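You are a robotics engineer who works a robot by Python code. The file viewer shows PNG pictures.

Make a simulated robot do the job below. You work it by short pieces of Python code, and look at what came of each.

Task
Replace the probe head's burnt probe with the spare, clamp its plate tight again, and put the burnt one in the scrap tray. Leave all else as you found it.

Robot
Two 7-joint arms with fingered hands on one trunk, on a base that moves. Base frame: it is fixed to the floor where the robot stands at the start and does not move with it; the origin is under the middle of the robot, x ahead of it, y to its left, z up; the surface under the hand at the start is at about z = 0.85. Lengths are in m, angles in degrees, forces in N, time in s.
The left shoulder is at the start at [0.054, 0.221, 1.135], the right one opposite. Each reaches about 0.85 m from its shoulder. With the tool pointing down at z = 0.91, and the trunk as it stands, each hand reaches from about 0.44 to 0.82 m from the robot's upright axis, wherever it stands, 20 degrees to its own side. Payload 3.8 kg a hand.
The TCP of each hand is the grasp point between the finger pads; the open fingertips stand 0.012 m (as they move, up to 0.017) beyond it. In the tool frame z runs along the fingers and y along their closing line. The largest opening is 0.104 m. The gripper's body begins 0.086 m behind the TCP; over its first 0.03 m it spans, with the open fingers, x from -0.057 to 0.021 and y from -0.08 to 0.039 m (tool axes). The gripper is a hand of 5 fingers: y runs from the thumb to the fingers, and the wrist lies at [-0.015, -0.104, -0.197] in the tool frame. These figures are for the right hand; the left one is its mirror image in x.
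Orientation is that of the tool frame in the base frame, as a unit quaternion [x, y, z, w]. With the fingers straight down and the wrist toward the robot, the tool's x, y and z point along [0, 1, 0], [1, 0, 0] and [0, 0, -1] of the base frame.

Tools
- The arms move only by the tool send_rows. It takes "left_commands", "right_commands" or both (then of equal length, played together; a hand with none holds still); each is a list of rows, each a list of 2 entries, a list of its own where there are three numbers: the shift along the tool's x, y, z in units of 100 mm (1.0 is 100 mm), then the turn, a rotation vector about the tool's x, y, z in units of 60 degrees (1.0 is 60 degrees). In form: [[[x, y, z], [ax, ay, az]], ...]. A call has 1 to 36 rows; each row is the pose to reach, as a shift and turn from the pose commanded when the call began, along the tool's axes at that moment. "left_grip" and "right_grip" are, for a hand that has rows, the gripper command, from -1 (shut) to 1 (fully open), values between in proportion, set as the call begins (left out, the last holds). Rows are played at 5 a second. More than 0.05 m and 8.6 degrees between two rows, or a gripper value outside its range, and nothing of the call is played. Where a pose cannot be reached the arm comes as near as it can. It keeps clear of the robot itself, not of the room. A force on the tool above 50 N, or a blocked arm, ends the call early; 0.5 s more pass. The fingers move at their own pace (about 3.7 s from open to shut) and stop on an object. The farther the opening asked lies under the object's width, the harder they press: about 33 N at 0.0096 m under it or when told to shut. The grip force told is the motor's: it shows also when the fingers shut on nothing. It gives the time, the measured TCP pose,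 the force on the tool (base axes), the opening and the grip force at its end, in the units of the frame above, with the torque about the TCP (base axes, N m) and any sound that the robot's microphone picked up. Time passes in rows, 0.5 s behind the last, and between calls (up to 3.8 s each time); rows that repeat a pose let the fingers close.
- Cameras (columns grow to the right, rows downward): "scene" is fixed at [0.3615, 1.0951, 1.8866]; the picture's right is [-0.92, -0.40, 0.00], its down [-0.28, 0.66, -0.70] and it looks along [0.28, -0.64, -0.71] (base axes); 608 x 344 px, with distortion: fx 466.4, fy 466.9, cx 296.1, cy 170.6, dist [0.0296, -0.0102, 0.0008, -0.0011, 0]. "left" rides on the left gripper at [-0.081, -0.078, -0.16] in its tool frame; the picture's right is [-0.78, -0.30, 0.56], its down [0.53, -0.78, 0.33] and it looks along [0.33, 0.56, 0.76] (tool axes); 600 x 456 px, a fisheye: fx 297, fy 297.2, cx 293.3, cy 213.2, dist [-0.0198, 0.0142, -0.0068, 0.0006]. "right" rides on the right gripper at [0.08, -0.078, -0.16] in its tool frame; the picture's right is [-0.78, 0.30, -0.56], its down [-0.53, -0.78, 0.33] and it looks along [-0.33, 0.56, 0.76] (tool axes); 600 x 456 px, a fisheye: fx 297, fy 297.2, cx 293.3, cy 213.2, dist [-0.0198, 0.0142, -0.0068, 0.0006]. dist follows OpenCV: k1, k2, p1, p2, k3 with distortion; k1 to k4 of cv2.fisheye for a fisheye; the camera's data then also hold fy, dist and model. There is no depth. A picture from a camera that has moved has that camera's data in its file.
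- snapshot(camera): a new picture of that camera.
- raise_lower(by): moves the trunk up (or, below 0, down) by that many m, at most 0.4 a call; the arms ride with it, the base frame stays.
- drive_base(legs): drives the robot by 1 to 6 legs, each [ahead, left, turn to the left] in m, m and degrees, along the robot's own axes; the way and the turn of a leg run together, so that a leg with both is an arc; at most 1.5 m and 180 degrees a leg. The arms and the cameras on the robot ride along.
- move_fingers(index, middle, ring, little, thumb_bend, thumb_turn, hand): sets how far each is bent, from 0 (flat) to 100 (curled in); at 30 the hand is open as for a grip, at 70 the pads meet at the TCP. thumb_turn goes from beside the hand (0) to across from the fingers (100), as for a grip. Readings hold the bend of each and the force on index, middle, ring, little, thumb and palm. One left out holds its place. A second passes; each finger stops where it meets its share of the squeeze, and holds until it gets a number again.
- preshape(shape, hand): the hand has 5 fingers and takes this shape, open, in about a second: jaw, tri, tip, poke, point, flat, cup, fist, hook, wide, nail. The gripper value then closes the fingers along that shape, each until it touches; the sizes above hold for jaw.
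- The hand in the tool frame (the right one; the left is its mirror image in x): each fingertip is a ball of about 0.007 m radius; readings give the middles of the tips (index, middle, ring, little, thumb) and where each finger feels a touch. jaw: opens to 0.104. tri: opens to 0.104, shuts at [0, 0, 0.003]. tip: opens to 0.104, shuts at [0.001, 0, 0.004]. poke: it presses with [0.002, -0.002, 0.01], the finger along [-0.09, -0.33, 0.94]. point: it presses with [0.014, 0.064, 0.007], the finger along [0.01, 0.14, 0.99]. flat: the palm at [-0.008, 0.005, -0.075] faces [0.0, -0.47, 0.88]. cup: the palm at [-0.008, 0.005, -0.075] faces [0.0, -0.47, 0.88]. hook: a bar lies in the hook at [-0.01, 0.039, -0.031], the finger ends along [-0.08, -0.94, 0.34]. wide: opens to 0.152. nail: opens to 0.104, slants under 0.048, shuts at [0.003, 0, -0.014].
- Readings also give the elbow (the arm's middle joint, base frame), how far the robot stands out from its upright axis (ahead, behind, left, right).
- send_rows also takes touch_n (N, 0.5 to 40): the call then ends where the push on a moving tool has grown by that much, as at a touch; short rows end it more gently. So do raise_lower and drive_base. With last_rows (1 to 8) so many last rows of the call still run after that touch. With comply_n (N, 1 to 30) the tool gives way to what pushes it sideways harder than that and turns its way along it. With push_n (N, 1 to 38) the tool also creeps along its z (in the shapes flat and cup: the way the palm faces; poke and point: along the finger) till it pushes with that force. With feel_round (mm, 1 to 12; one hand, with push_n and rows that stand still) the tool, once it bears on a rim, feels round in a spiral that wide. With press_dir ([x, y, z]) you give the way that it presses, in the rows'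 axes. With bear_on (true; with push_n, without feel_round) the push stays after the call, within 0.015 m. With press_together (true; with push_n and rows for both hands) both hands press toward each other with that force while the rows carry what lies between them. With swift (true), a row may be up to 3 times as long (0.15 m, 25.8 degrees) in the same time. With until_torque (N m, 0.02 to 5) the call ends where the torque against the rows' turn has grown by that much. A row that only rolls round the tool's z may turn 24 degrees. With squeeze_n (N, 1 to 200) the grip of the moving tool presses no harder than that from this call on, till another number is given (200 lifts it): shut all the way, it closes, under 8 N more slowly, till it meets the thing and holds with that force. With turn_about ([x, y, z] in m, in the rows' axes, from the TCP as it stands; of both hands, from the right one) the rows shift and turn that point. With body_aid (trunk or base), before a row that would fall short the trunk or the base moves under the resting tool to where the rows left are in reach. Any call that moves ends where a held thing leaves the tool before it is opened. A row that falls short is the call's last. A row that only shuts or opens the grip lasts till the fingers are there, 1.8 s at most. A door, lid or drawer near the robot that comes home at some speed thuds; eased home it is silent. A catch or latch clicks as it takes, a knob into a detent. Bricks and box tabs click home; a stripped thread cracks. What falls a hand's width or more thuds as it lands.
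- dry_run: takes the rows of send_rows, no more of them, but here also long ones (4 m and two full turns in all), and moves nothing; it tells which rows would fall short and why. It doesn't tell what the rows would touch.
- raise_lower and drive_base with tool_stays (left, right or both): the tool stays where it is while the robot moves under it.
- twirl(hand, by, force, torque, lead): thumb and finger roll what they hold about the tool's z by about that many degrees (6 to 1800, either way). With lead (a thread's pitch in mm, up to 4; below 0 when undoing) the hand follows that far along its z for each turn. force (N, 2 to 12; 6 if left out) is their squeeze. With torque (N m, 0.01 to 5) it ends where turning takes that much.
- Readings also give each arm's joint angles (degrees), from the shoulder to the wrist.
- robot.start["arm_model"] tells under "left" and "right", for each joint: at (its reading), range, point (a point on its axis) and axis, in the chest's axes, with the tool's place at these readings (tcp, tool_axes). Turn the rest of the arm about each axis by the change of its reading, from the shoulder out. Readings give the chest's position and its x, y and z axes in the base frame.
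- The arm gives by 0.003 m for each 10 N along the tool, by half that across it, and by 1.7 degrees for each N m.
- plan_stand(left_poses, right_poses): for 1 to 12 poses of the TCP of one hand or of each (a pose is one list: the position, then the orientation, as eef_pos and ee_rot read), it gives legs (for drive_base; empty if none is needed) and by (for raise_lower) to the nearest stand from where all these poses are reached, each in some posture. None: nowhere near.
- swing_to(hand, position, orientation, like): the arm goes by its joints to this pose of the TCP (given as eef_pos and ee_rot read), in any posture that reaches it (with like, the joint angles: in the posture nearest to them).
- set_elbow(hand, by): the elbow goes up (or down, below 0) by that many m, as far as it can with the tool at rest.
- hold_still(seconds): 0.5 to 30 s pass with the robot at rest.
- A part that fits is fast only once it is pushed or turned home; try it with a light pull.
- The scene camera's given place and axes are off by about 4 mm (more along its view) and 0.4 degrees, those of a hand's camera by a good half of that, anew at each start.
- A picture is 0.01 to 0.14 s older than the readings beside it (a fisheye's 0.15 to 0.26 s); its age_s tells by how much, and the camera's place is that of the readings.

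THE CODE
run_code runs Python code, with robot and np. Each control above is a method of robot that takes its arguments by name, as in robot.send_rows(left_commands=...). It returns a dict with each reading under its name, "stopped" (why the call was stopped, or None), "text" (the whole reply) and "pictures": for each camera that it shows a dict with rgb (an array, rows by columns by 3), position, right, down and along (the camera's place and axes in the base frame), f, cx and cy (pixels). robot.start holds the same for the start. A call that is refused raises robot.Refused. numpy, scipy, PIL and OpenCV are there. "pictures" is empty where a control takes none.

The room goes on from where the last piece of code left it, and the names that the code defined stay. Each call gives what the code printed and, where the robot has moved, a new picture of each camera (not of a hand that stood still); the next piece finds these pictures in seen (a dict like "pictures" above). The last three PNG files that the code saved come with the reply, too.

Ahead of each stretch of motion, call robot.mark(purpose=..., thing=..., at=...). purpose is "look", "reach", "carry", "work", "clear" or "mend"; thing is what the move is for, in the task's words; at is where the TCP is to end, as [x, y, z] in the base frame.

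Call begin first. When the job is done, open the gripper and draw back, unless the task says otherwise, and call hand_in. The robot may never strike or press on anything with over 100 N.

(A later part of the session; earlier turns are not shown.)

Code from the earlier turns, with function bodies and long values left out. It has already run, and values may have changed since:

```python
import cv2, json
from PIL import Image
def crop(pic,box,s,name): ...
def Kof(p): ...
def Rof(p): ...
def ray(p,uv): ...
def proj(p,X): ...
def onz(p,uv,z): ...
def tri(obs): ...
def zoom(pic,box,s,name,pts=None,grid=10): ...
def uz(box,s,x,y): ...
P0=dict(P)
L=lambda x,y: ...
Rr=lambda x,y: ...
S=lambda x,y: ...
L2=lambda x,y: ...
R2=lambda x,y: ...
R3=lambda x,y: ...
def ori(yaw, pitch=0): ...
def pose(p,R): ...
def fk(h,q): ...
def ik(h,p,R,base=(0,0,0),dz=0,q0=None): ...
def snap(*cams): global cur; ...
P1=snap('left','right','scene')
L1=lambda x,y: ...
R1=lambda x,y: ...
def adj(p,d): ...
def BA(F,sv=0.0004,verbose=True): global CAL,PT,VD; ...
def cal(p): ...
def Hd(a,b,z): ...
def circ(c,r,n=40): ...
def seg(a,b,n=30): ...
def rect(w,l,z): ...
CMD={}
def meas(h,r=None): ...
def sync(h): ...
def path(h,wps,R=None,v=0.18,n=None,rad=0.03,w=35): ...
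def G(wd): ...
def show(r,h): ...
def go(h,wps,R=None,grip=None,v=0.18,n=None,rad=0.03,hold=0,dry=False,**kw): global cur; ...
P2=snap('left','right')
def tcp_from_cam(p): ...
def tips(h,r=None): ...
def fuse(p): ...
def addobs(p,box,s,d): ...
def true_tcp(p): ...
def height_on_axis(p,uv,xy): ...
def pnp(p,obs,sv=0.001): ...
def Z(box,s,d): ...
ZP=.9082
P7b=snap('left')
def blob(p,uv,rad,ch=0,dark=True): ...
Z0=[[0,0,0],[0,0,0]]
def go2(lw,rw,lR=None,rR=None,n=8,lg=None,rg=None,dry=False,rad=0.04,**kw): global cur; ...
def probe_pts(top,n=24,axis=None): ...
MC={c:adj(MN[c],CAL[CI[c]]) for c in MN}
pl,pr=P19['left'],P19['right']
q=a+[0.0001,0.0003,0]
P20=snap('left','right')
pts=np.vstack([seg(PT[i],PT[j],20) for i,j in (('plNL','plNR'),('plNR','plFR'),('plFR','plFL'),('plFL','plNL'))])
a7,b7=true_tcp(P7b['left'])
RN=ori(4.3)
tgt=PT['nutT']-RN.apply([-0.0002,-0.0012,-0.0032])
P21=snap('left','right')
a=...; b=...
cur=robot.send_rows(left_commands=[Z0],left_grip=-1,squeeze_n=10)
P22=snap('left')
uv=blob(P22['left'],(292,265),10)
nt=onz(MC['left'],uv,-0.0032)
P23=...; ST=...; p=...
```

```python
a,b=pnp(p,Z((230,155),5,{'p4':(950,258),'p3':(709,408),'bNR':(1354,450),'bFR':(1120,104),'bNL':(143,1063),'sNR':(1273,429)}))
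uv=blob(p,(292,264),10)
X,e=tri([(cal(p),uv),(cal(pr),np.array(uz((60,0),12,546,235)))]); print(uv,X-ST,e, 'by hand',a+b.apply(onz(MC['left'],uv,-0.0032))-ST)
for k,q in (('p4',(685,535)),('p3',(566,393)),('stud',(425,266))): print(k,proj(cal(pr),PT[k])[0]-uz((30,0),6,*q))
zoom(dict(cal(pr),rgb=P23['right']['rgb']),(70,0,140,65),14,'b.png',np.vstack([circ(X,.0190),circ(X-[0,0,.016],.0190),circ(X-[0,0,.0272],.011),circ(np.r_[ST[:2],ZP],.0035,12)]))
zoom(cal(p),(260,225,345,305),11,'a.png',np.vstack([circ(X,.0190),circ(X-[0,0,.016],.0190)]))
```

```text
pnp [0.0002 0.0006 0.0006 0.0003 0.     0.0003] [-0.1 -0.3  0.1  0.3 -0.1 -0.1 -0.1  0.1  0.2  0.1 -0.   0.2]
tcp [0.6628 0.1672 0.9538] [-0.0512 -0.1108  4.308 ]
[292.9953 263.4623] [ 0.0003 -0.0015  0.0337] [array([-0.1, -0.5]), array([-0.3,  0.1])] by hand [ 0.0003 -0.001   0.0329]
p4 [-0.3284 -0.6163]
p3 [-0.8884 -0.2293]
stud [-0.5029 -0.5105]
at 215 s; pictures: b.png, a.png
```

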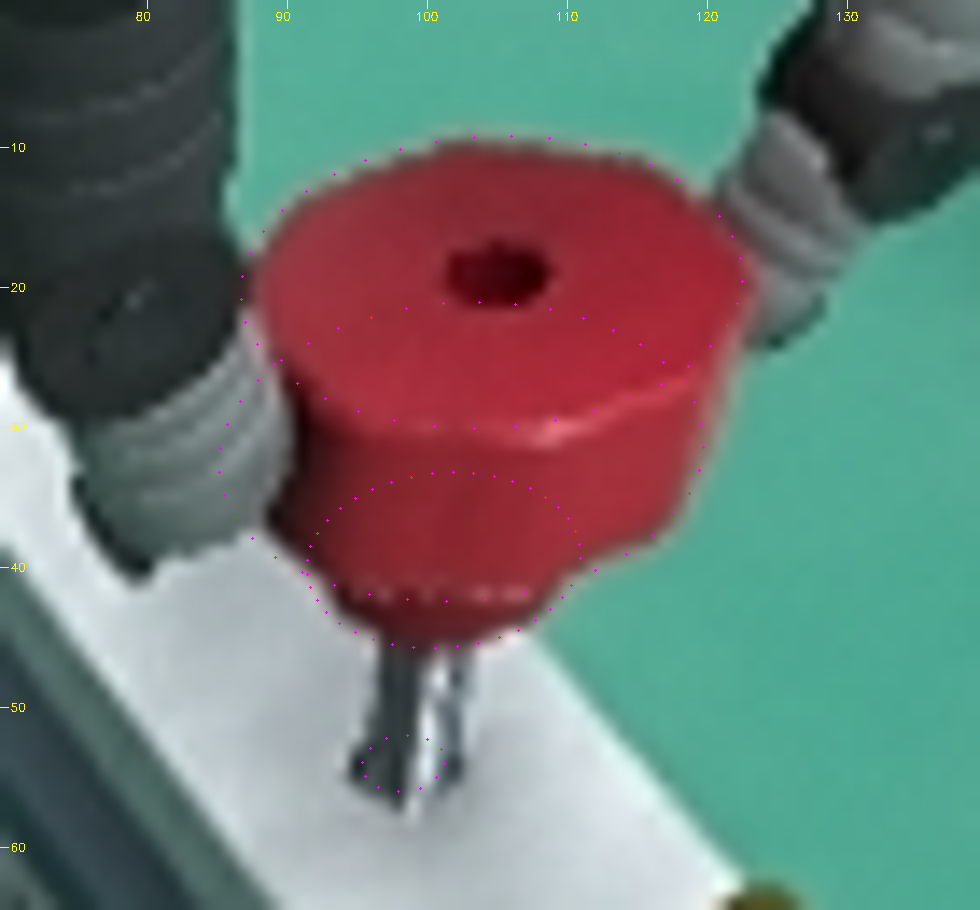

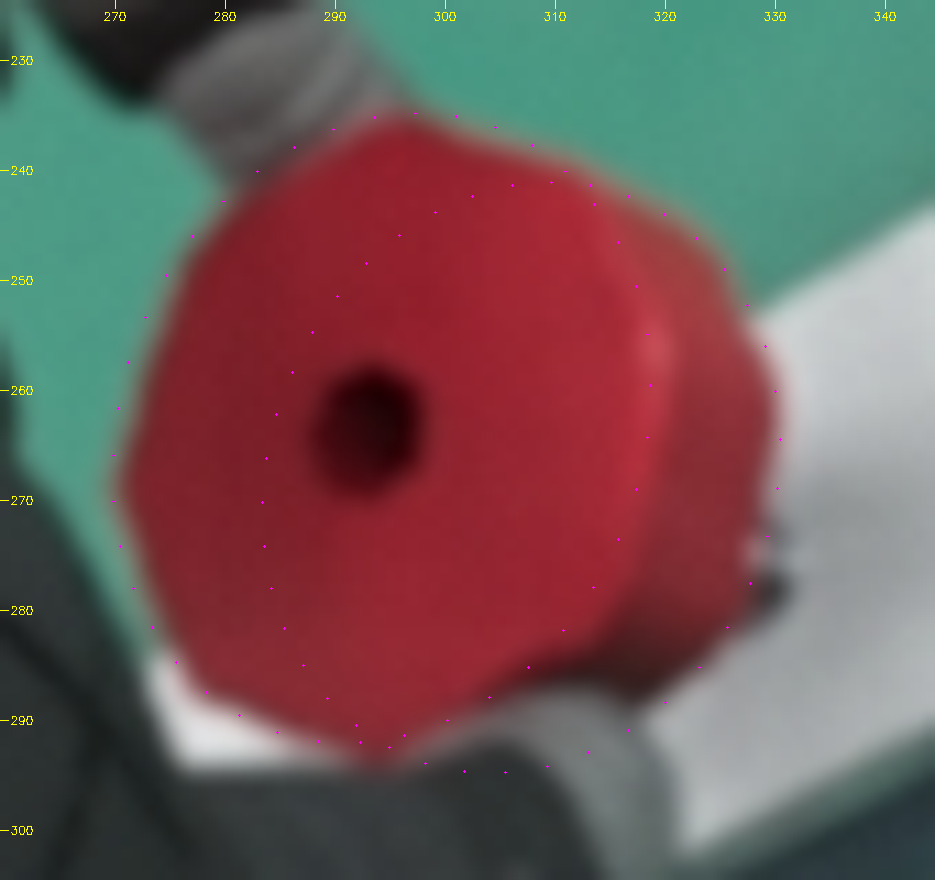

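```python
CMD['left']=(a,b)
q=a+[-0.0001,0.0010,0]
go('left',[q-[0,0,0.002],np.r_[q[:2],0.936]],n=10,rad=0.001,touch_n=2.5)
P24=snap('left','right'); fuse(P24['left'])
def nut_h(pic,guess):
    uv=blob(pic,proj(cal(pr),np.r_[ST[:2],guess])[0],6.5); return uv,height_on_axis(cal(pr),uv-[.5,.45],ST[:2])
print(nut_h(P23['right'],.9575),nut_h(P24['right'],cur['left_eef_pos'][2]+.003))
zoom(dict(cal(pr),rgb=P24['right']['rgb']),(60,0,150,80),12,'b.png')
```

```text
t 217.2 stopped stopped in row 10 (left hand): the force on the tool changed by as much as was asked; the commanded pose now lies on the row's line, as far along as the tool got
  left eef_pos [0.6625, 0.1687, 0.9378]
  left ee_rot [0.681, 0.732, 0.001, 0.002]
  left contact_force [-0.1, 0.7, 1.9]
  left ft_torque [0.03, 0.03, 0.0]
  left width 0.0329
  left grip_force 10.0
  left finger forces [9.7, 0.0, 0.0, 0.0, 10.1, 0.1]
  left fingertips [[-0.0007, 0.0236, 0.0038], [0.0092, -0.0023, -0.0581], [0.0251, -0.0055, -0.0654], [0.0371, -0.0046, -0.07], [-0.0001, -0.0255, 0.0033]]
  left joint angles [120.3, 53.5, -113.1, 123.3, 60.1, -69.4, 81.5]
  > left_touch: [[-0.0002, 0.0191, 0.0039], -, -, -, [-0.0017, -0.0199, 0.0031]]
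  > left joints allow a turn about the tool's z of: [220.0, -110.0]
  > stopped in row 10 (left hand): the force on the tool changed by as much as was asked; the commanded pose now lies on the row's line, as far along as the tool got
  cmd [0.6625 0.1687 0.9378] err [0. 0. 0.] [0. 0. 0.]
(array([105.1994,  19.1027]), (np.float64(0.9578437360131365), array([-0.7574, -0.1423]))) (array([102.6227,  30.3251]), (np.float64(0.9428970015876649), array([-0.2018, -0.0341])))
at 217 s; pictures: scene, left, b.png
```

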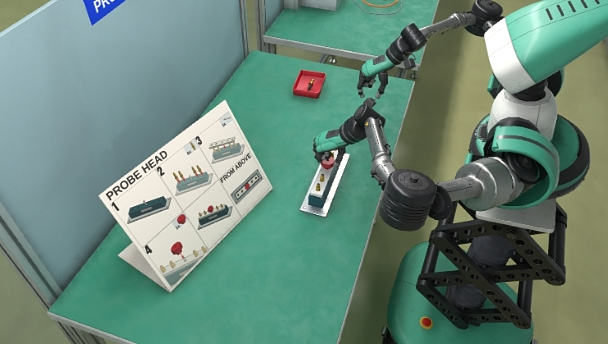

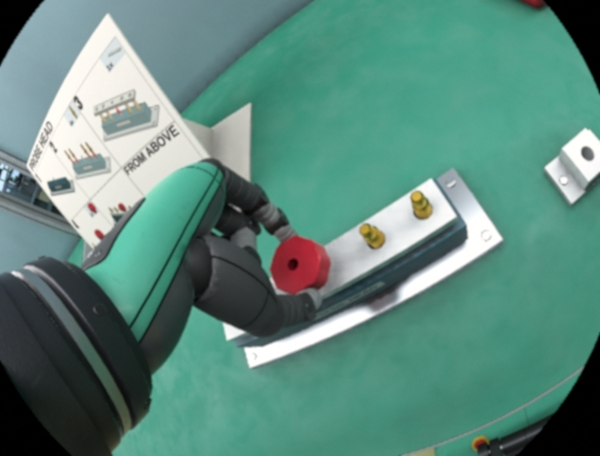

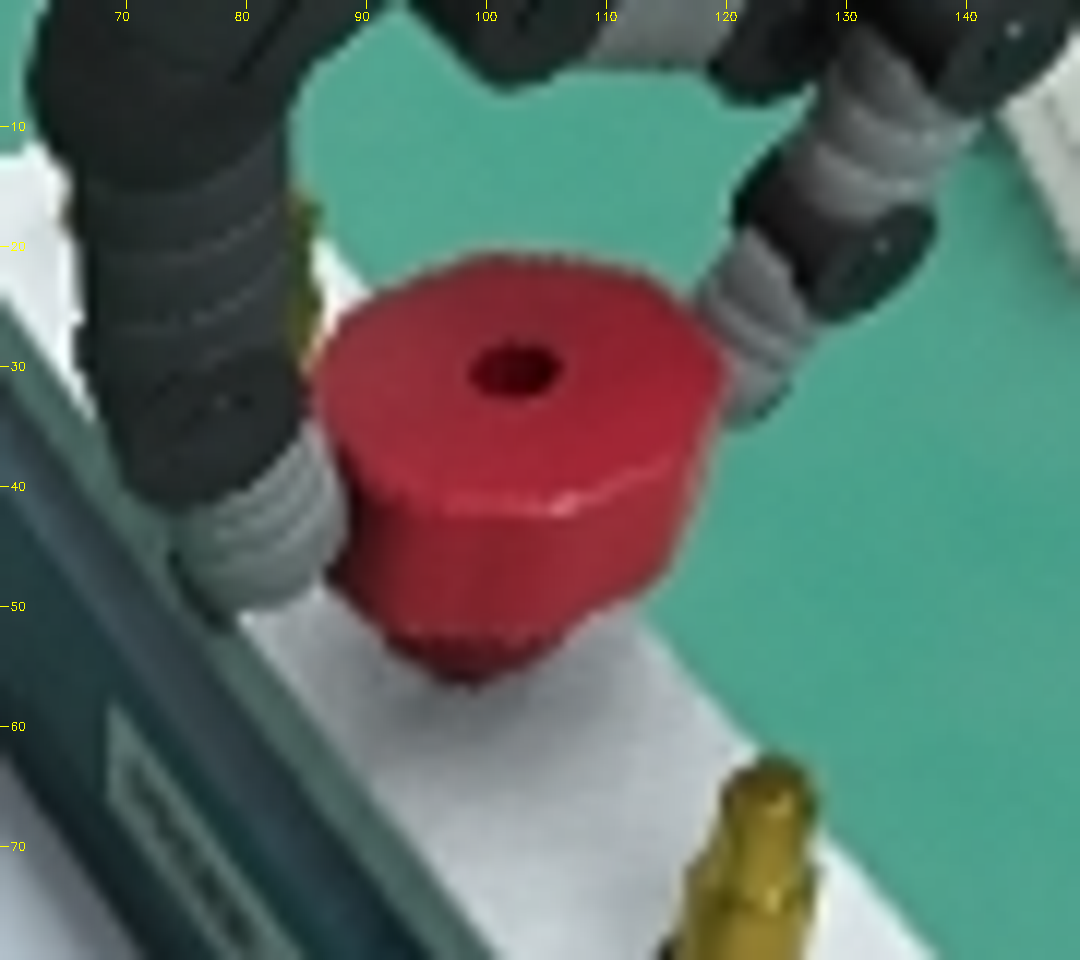

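```python
robot.mark(purpose='work',thing="the plate's clamp nut",at=[0.6625,0.168,0.932])
cur=robot.twirl(hand='left',by=840,force=8,lead=1.5,torque=0.2); show(cur,'left')
P25=snap('left','right'); fuse(P25['left'])
print(nut_h(P25['right'],cur['left_eef_pos'][2]+.004))
zoom(dict(cal(pr),rgb=P25['right']['rgb']),(60,0,150,80),12,'b.png')
```

```text
t 264.9 stopped None
  left eef_pos [0.6627, 0.1686, 0.9364]
  left ee_rot [0.681, 0.732, 0.001, 0.002]
  left contact_force [-0.1, -0.4, -0.9]
  left ft_torque [0.0, -0.02, -0.02]
  left width 0.0404
  left grip_force 0.1
  left finger forces [0.0, 0.0, 0.0, 0.0, 0.1, 0.0]
  left fingertips [[-0.0002, 0.0267, 0.0038], [0.0093, -0.0036, -0.05], [0.0252, -0.0063, -0.0593], [0.0372, -0.0072, -0.0645], [0.0003, -0.0299, 0.0032]]
  left joint angles [119.9, 53.5, -113.3, 123.4, 59.5, -69.2, 81.8]
  > fingers rolled: 840.0
  > strokes: 24
(array([102.0242,  33.2474]), (np.float64(0.9388907813480636), array([-0.0929, -0.0152])))
at 265 s; pictures: scene, left, b.png
```

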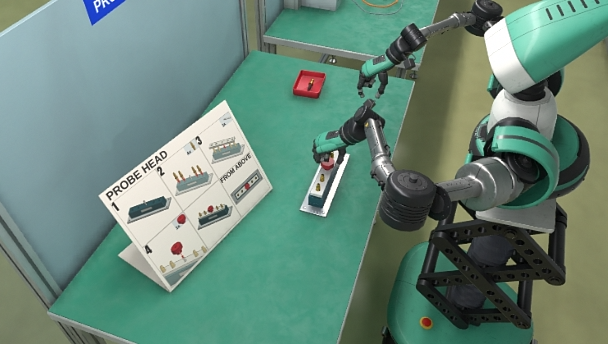

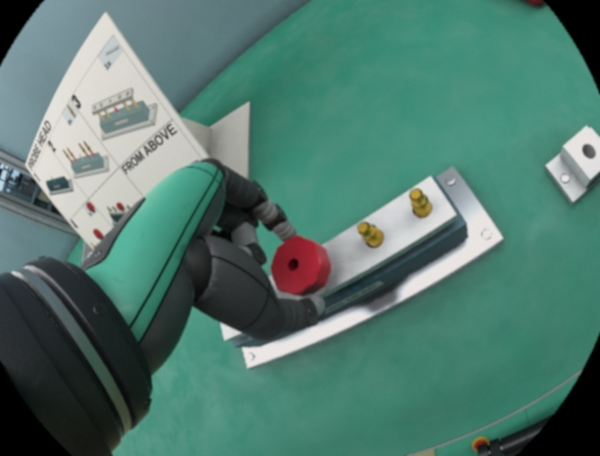

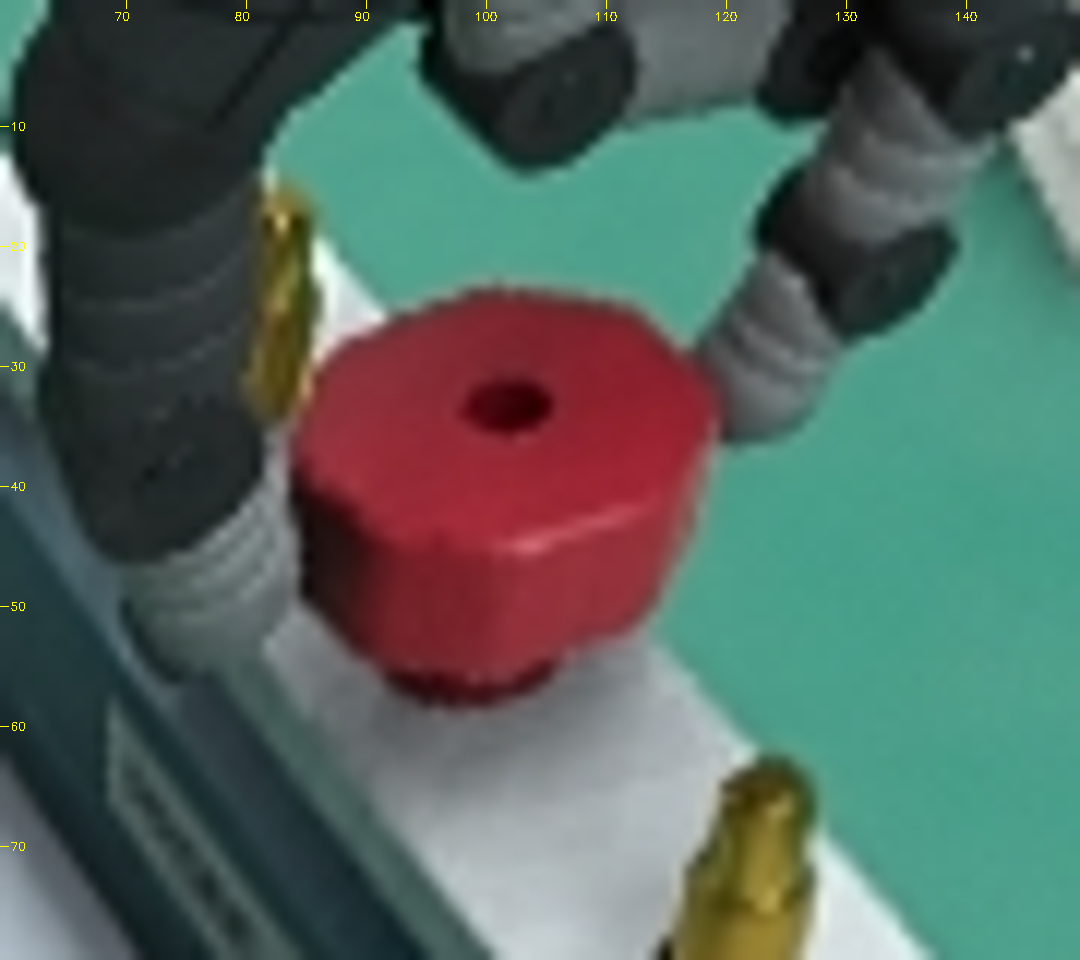

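```python
cur=robot.twirl(hand='left',by=1000,force=8,lead=1.5,torque=0.2); show(cur,'left')
P26=snap('left','right'); fuse(P26['left'])
print(nut_h(P26['right'],.936))
zoom(dict(cal(pr),rgb=P26['right']['rgb']),(60,0,150,80),12,'b.png',pts)
```

```text
t 324.0 stopped the twist at the wrist rose to the torque asked for
  left eef_pos [0.6631, 0.1684, 0.9369]
  left ee_rot [0.885, 0.465, 0.001, -0.002]
  left contact_force [0.9, -0.1, -0.2]
  left ft_torque [0.01, -0.01, 0.0]
  left width 0.0457
  left grip_force 0.1
  left finger forces [0.0, 0.0, 0.0, 0.0, 0.0, 0.0]
  left fingertips [[0.0006, 0.0302, 0.0038], [0.0076, -0.0038, -0.0483], [0.0246, -0.0076, -0.056], [0.0374, -0.0081, -0.0631], [-0.0002, -0.0305, 0.0033]]
  left joint angles [116.2, 62.2, -109.8, 118.2, 79.2, -48.4, 26.5]
  > fingers rolled: 733.0
  > strokes: 23
  > stopped: the twist at the wrist rose to the torque asked for
(array([101.5863,  35.1184]), (np.float64(0.9362840023870813), array([0.0375, 0.006 ])))
at 324 s; pictures: scene, left, b.png
```

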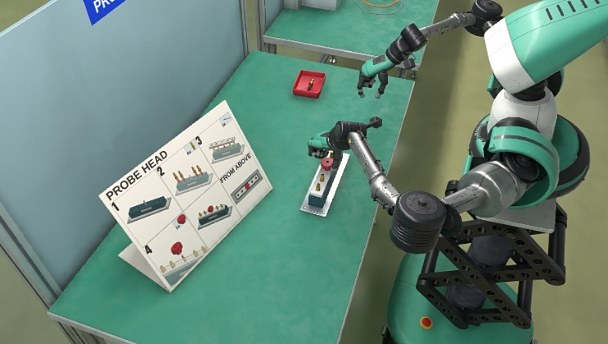

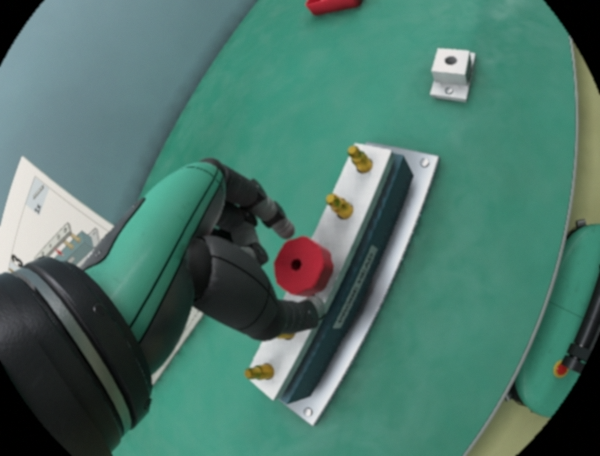

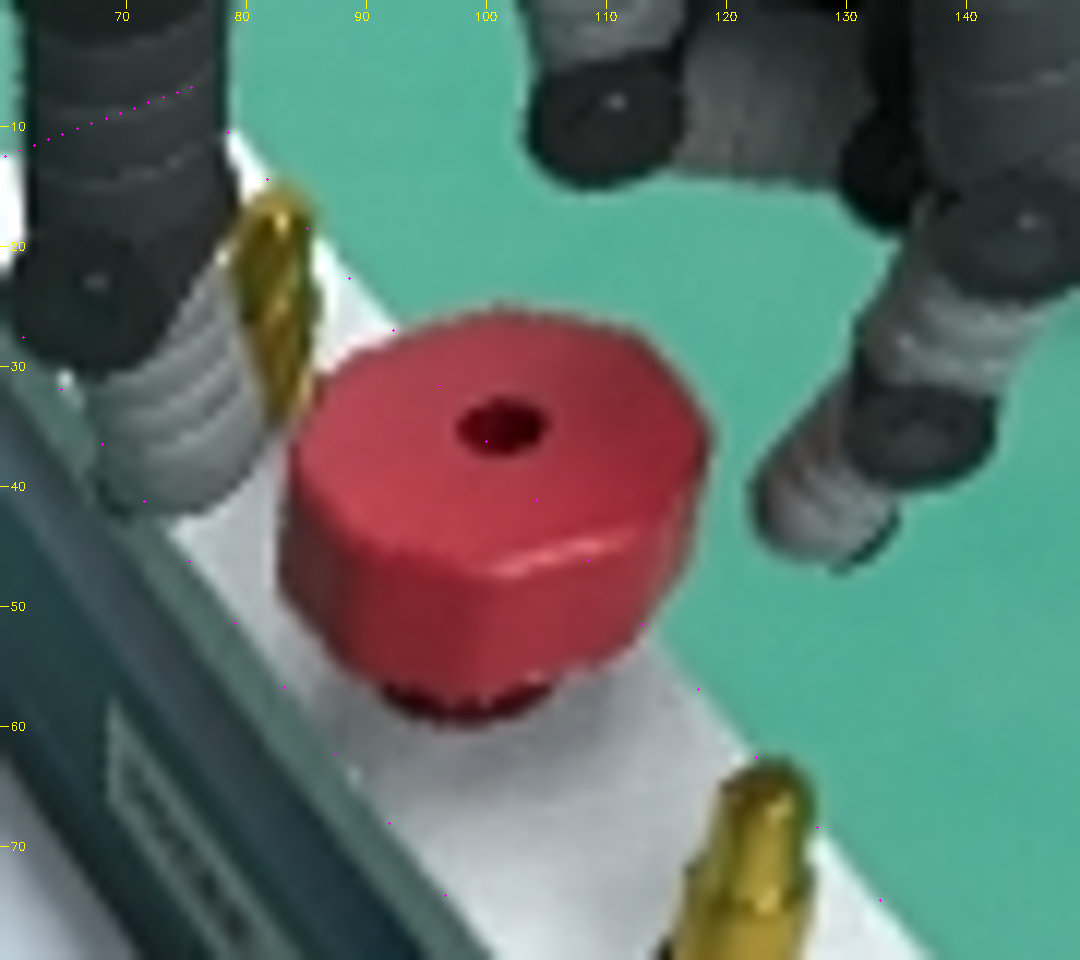

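```python
p=P26['left']
zoom(cal(p),(235,130,455,440),4,'a.png',[PT[k] for k in ('p1','p3','p4','bNL','bNR','sNL','sNR')])
def topview(pic,c,half=0.03,n=480):
    g=np.linspace(half,-half,n); X=np.stack([c[0]+np.repeat(g,n),c[1]+np.tile(g,n),np.full(n*n,c[2])],1)
    uv=proj(pic,X).astype(np.float32).reshape(n,n,2); return cv2.remap(pic['rgb'],uv[...,0],uv[...,1],cv2.INTER_CUBIC)
c=np.r_[ST[:2],0.936]
Image.fromarray(np.hstack([topview(cal(P1['left']),c),topview(cal(P2['left']),c),topview(cal(p),c)])).save('b.png')
```

```text
at 324 s; pictures: a.png, b.png
```

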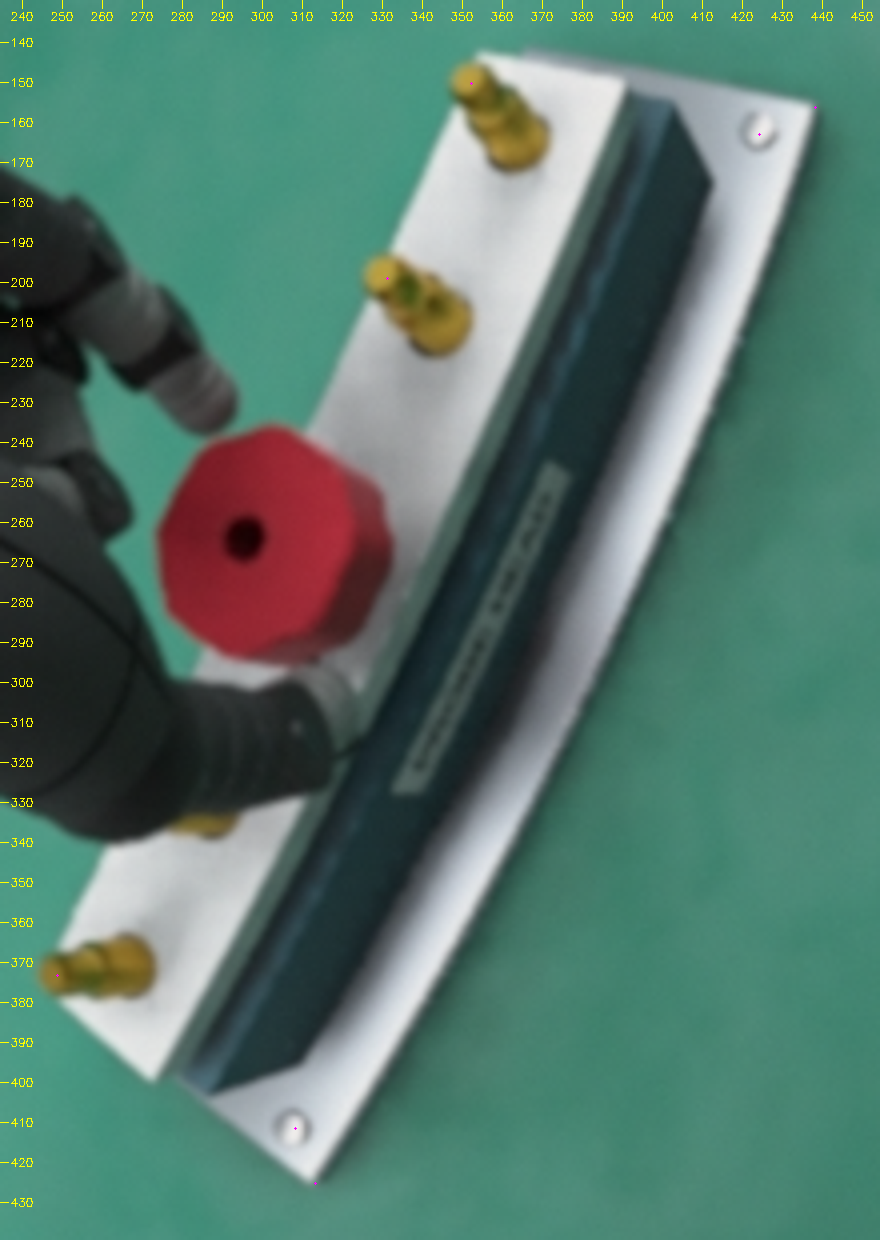

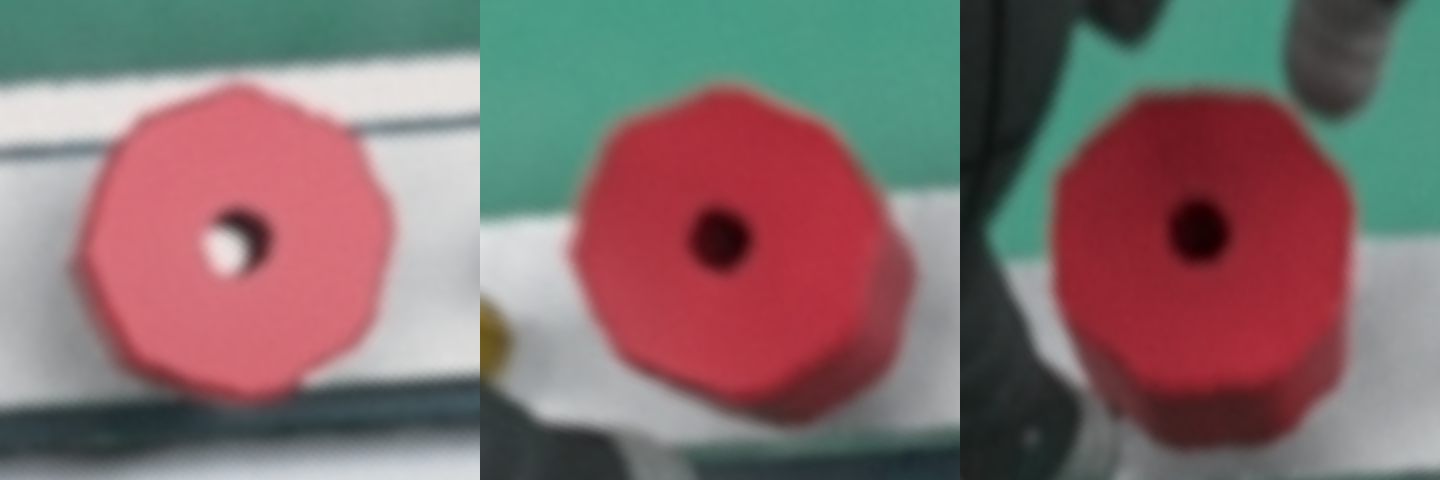

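```python
a,b=pnp(p,Z((235,130),4,{'p4':(469,80),'p3':(383,275),'p1':(55,974),'bNR':(817,104),'bNL':(313,1184),'sNR':(758,130),'sNL':(293,1128)}))
print(height_on_axis(cal(p),blob(p,(296,264),10),ST[:2]))
CMD['left']=(a,b)
Rg=ori(-43)
go('left',[np.r_[ST[:2],0.9318]-Rg.apply([0,-0.0003,0])],Rg,n=3)
cur=robot.send_rows(left_commands=[Z0],left_grip=-1,squeeze_n=25); show(cur,'left')
P27=snap('left','right'); fuse(P27['left'])
rows=[[[0,0,0],[0,0,1.5*i/60]] for i in range(1,27)]
cur=robot.send_rows(left_commands=rows,until_torque=0.4); show(cur,'left'); sync('left')
print('yaw',np.degrees((CMD['left'][1]*ori(0).inv()).as_rotvec()))
P28=snap('left','right'); fuse(P28['left'])
Image.fromarray(np.vstack([np.hstack([topview(cal(q['left']),c,n=400) for q in (P26,P27,P28)]),np.hstack([topview(dict(cal(pr),rgb=q['right']['rgb']),c,n=400) for q in (P26,P27,P28)])])).save('b.png')
```

```text
pnp [ 0.0006  0.0005  0.0006  0.0003  0.0003 -0.0002] [ 0.1 -0.1  0.5 -0.1 -0.4  0.2 -0.5 -0.1  0.1 -0.2  0.1  0.4  0.   0. ]
tcp [0.6627 0.1681 0.9358] [  0.1547   0.1627 -34.6705]
(np.float64(0.9364795172114959), array([ 0.0801, -0.2308]))
t 324.9 stopped None
  left eef_pos [0.661, 0.1695, 0.9316]
  left ee_rot [0.917, 0.399, 0.001, 0.0]
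  left contact_force [0.5, 0.2, -0.1]
  left ft_torque [-0.02, 0.02, 0.02]
  left width 0.0454
  left grip_force 0.1
  left finger forces [0.0, 0.0, 0.0, 0.0, 0.0, 0.0]
  left fingertips [[0.0006, 0.0302, 0.0038], [0.0076, -0.0038, -0.0483], [0.0248, -0.0075, -0.055], [0.036, -0.0077, -0.0622], [-0.0002, -0.0305, 0.0033]]
  left joint angles [114.4, 62.5, -108.8, 115.9, 86.6, -46.1, 12.5]
  > left joints allow a turn about the tool's z of: [170.0, -160.0]
  cmd [0.662  0.1677 0.9318] err [-0.001   0.0018 -0.0002] [ 0.0457 -0.1051  0.0291]
t 326.3 stopped None
  left eef_pos [0.6611, 0.1675, 0.9315]
  left ee_rot [0.917, 0.399, 0.0, -0.001]
  left contact_force [-0.6, -0.9, 0.3]
  left ft_torque [0.02, 0.04, -0.06]
  left width 0.0306
  left grip_force 25.0
  left finger forces [23.8, 0.0, 0.0, 0.1, 22.9, 0.0]
  left fingertips [[0.0017, 0.0236, 0.0044], [0.0076, -0.004, -0.0538], [0.0253, -0.0072, -0.0608], [0.0358, -0.0068, -0.0678], [0.0007, -0.024, 0.0033]]
  left joint angles [114.3, 62.7, -108.8, 116.0, 86.7, -46.1, 12.3]
  > left_touch: [[0.0015, 0.0191, 0.0041], -, -, -, [-0.0006, -0.0198, 0.0028]]
  > left joints allow a turn about the tool's z of: [170.0, -160.0]
t 332.8 stopped stopped in row 19 (left hand): the torque grew by the amount asked; the commanded pose is now the measured one
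  left eef_pos [0.6613, 0.168, 0.9315]
  left ee_rot [0.98, 0.2, 0.001, 0.003]
  left contact_force [-1.9, -0.4, 0.4]
  left ft_torque [0.0, -0.05, 0.32]
  left width 0.0311
  left grip_force 25.3
  left finger forces [23.6, 0.0, 0.0, 0.0, 24.4, 0.0]
  left fingertips [[-0.0013, 0.0232, 0.0039], [0.008, -0.0012, -0.0587], [0.0257, -0.0055, -0.0653], [0.0364, -0.0047, -0.0703], [-0.0007, -0.0239, 0.0035]]
  left joint angles [108.3, 60.6, -102.7, 106.3, 110.2, -50.5, -28.6]
  > left_touch: [[-0.0025, 0.0189, 0.0041], -, -, -, [-0.0015, -0.0197, 0.0033]]
  > left joints allow a turn about the tool's z of: [150.0, -180.0]
  > stopped in row 19 (left hand): the torque grew by the amount asked; the commanded pose is now the measured one
yaw [ -0.1716  -0.3432 -66.9305]
at 333 s; pictures: scene, left, b.png
```

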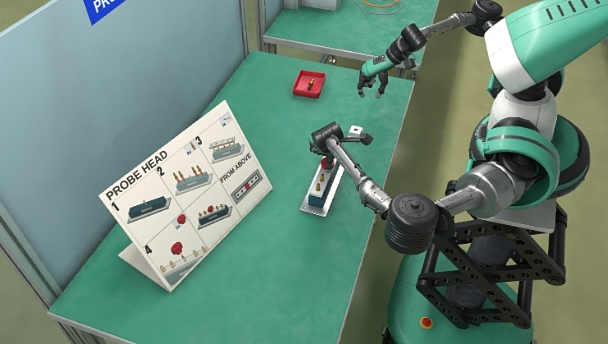

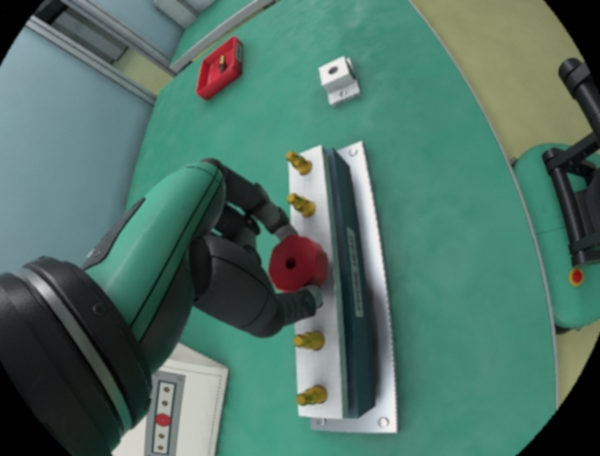

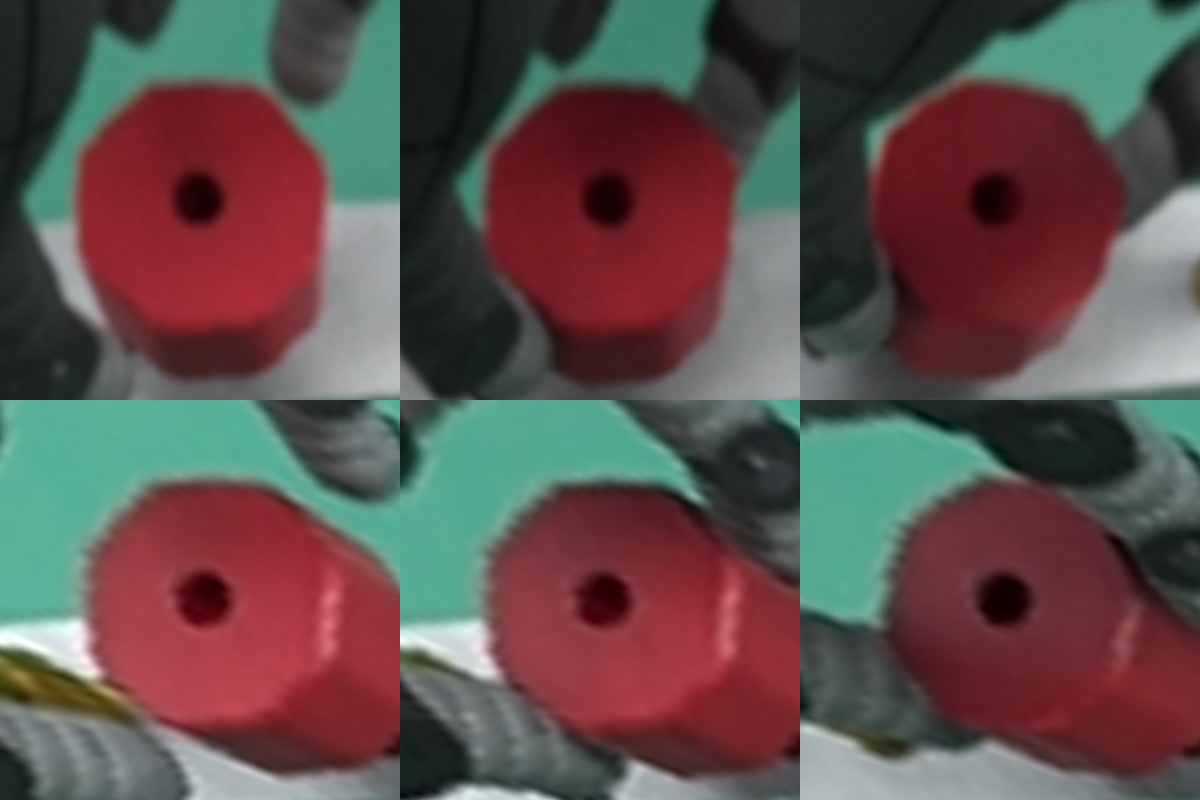

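```python
from scipy.ndimage import map_coordinates
def nut_angle(pic,uv0):
    pc=cal(pic); cc=onz(pc,blob(pic,uv0,9),0.936) if uv0 is not None else c
    d=cc-pc['position']; az=np.degrees(np.arctan2(d[1],d[0]))
    I=pic['rgb'].astype(float); red=(I[...,0]-I[...,1])/(I[...,0]+I[...,1]+10)
    th=np.radians(az+np.arange(-90,90,2)+180*0); rr=np.linspace(.014,.023,91); out=[]
    for t in th:
        uv=proj(pc,cc+np.stack([rr*np.cos(t),rr*np.sin(t),0*rr],1)); v=map_coordinates(red,[uv[:,1],uv[:,0]],order=1)
        m=(v[:12].mean()+v[-12:].mean())/2; out.append(rr[np.argmax(v<m)])
    A=np.stack([np.ones_like(th),np.cos(th),np.sin(th),np.cos(8*th),np.sin(8*th)],1); k=np.linalg.lstsq(A,out,rcond=None)[0]
    return round(np.degrees(np.arctan2(k[4],k[3]))/8,1),round(np.hypot(k[3],k[4])*1000,2)
print('start',nut_angle(P2['left'],(318,271)),nut_angle(P0['left'],(391,121)),nut_angle(P1['left'],None),nut_angle(P0['right'],(112,60)))
print('now',[nut_angle(q['left'],(293,264)) for q in (P26,P27,P28)])
```

```text
start (np.float64(-0.9), np.float64(0.32)) (np.float64(1.8), np.float64(0.26)) (np.float64(2.5), np.float64(0.45)) (np.float64(16.0), np.float64(0.24))
now [(np.float64(20.9), np.float64(0.39)), (np.float64(22.2), np.float64(0.33)), (np.float64(7.0), np.float64(0.35))]
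at 333 s; pictures: none, as the robot has not moved
```

```python
rows=[[[0,0,0],[0,0,1.25*i/60]] for i in range(1,10)]
cur=robot.send_rows(left_commands=rows,until_torque=0.22); show(cur,'left'); sync('left')
print('yaw',np.degrees((CMD['left'][1]*ori(0).inv()).as_rotvec()))
P29=snap('left','right'); fuse(P29['left'])
print(nut_angle(P29['left'],(291,264)))
Image.fromarray(np.hstack([topview(cal(q['left']),c,n=400) for q in (P2,P28,P29)])).save('b.png')
```

```text
t 336.5 stopped None
  left eef_pos [0.6617, 0.1682, 0.9312]
  left ee_rot [0.994, 0.107, 0.001, 0.002]
  left contact_force [0.7, -0.1, 0.5]
  left ft_torque [-0.02, -0.04, 0.46]
  left width 0.0307
  left grip_force 24.3
  left finger forces [25.3, 0.0, 0.1, 0.0, 25.4, 0.0]
  left fingertips [[-0.0013, 0.0232, 0.0039], [0.008, -0.0012, -0.0587], [0.0257, -0.0055, -0.0653], [0.0364, -0.0047, -0.0703], [-0.0007, -0.0239, 0.0035]]
  left joint angles [105.3, 58.2, -99.3, 101.2, 117.4, -56.4, -43.7]
  > left_touch: [[-0.0013, 0.0209, 0.0041], -, -, -, [-0.0016, -0.0194, 0.0029]]
  > left joints allow a turn about the tool's z of: [140.0, -190.0]
yaw [ -0.0876  -0.2628 -77.7119]
(np.float64(1.1), np.float64(0.45))
at 337 s; pictures: scene, left, b.png
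```

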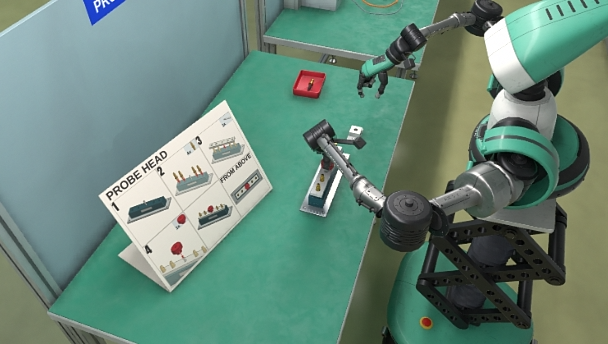

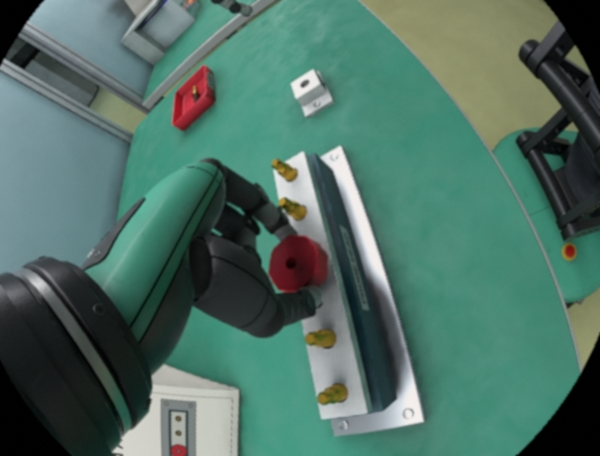

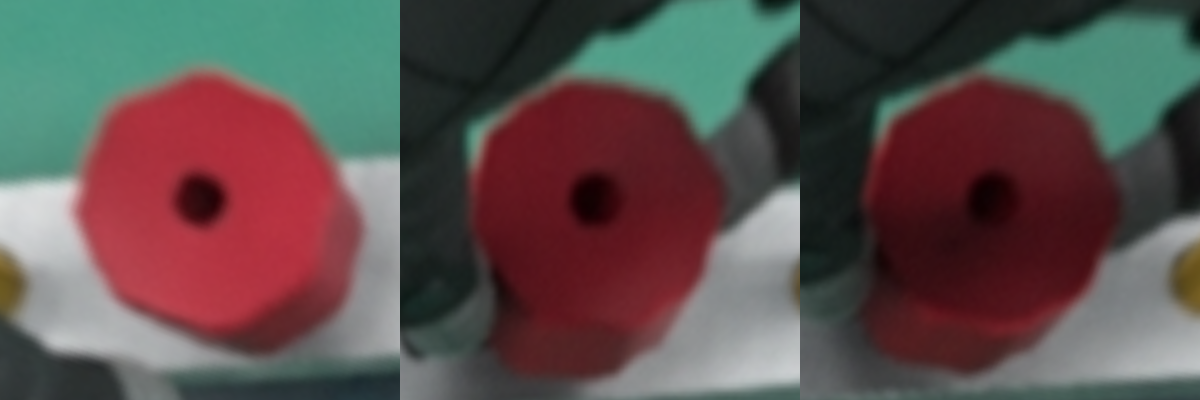

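```python
robot.mark(purpose='clear',thing="the plate's clamp nut",at=[0.60,0.29,1.01])
cur=robot.send_rows(left_commands=[Z0],left_grip=G(0.046)); print(cur['left_width'],cur['left_finger forces'],cur['left_ft_torque'])
p0=CMD['left'][0]
go('left',[p0+[0,0,0.035]],n=3)
go('left',[p0+[-0.005,0.01,0.065],[0.60,0.29,1.01]],ori(0),grip=1,hold=2)
P30=snap('left','right','scene'); fuse(P30['left'])
print(nut_h(P30['right'],.936))
zoom(dict(cal(pr),rgb=P30['right']['rgb']),(30,0,210,190),6,'a.png',np.vstack([pts]+[PT[k] for k in ('p1','p2','p3','p4','nut')]))
zoom(P30['scene'],(280,60,380,250),6,'b.png')
zoom(cal(P30['left']),(330,80,570,300),5,'c.png',np.vstack([pts]+[PT[k] for k in ('p1','p2','p3','p4','nut')]))
```

```text
0.0447 [0.0, 0.0, 0.1, 0.0, 0.0, 0.0] [-0.06, -0.01, 0.01]
t 339.8 stopped None
  left eef_pos [0.6602, 0.168, 0.9671]
  left ee_rot [0.995, 0.099, 0.0, 0.002]
  left contact_force [0.2, 0.6, -0.5]
  left ft_torque [-0.02, -0.03, -0.02]
  left width 0.0447
  left grip_force 0.0
  left finger forces [0.1, 0.1, 0.1, 0.0, 0.1, 0.1]
  left fingertips [[-0.0005, 0.0295, 0.0045], [0.0085, -0.0045, -0.0472], [0.0251, -0.0073, -0.0545], [0.0369, -0.009, -0.0621], [-0.0001, -0.0307, 0.0035]]
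  left joint angles [109.5, 57.9, -98.6, 100.7, 120.0, -60.3, -43.0]
  > left joints allow a turn about the tool's z of: [140.0, -210.0]
  cmd [0.6617 0.1682 0.9662] err [-0.0015 -0.0002  0.0009] [-0.0111  0.1122 -0.924 ]
t 343.3 stopped None
  left eef_pos [0.6015, 0.2917, 1.0115]
  left ee_rot [0.712, 0.703, -0.001, 0.002]
  left contact_force [-1.0, -0.8, -0.3]
  left ft_torque [0.03, -0.01, -0.03]
  left width 0.0915
  left grip_force 0.0
  left finger forces [0.0, 0.0, 0.0, 0.0, 0.1, 0.0]
  left fingertips [[0.0, 0.0587, 0.0019], [0.0085, -0.0045, -0.0472], [0.0251, -0.0073, -0.0545], [0.0369, -0.009, -0.0621], [0.0004, -0.0599, 0.0013]]
  left joint angles [122.5, 86.4, -99.8, 134.1, 73.3, -73.6, 49.4]
  > left joints allow a turn about the tool's z of: [210.0, -130.0]
  cmd [0.6  0.29 1.01] err [0.0015 0.0017 0.0015] [-0.2429 -0.081  -0.7288]
(array([101.4338,  35.2303]), (np.float64(0.9360999141039484), array([0.1686, 0.0271])))
at 344 s; pictures: scene, left, a.png, b.png, c.png
```

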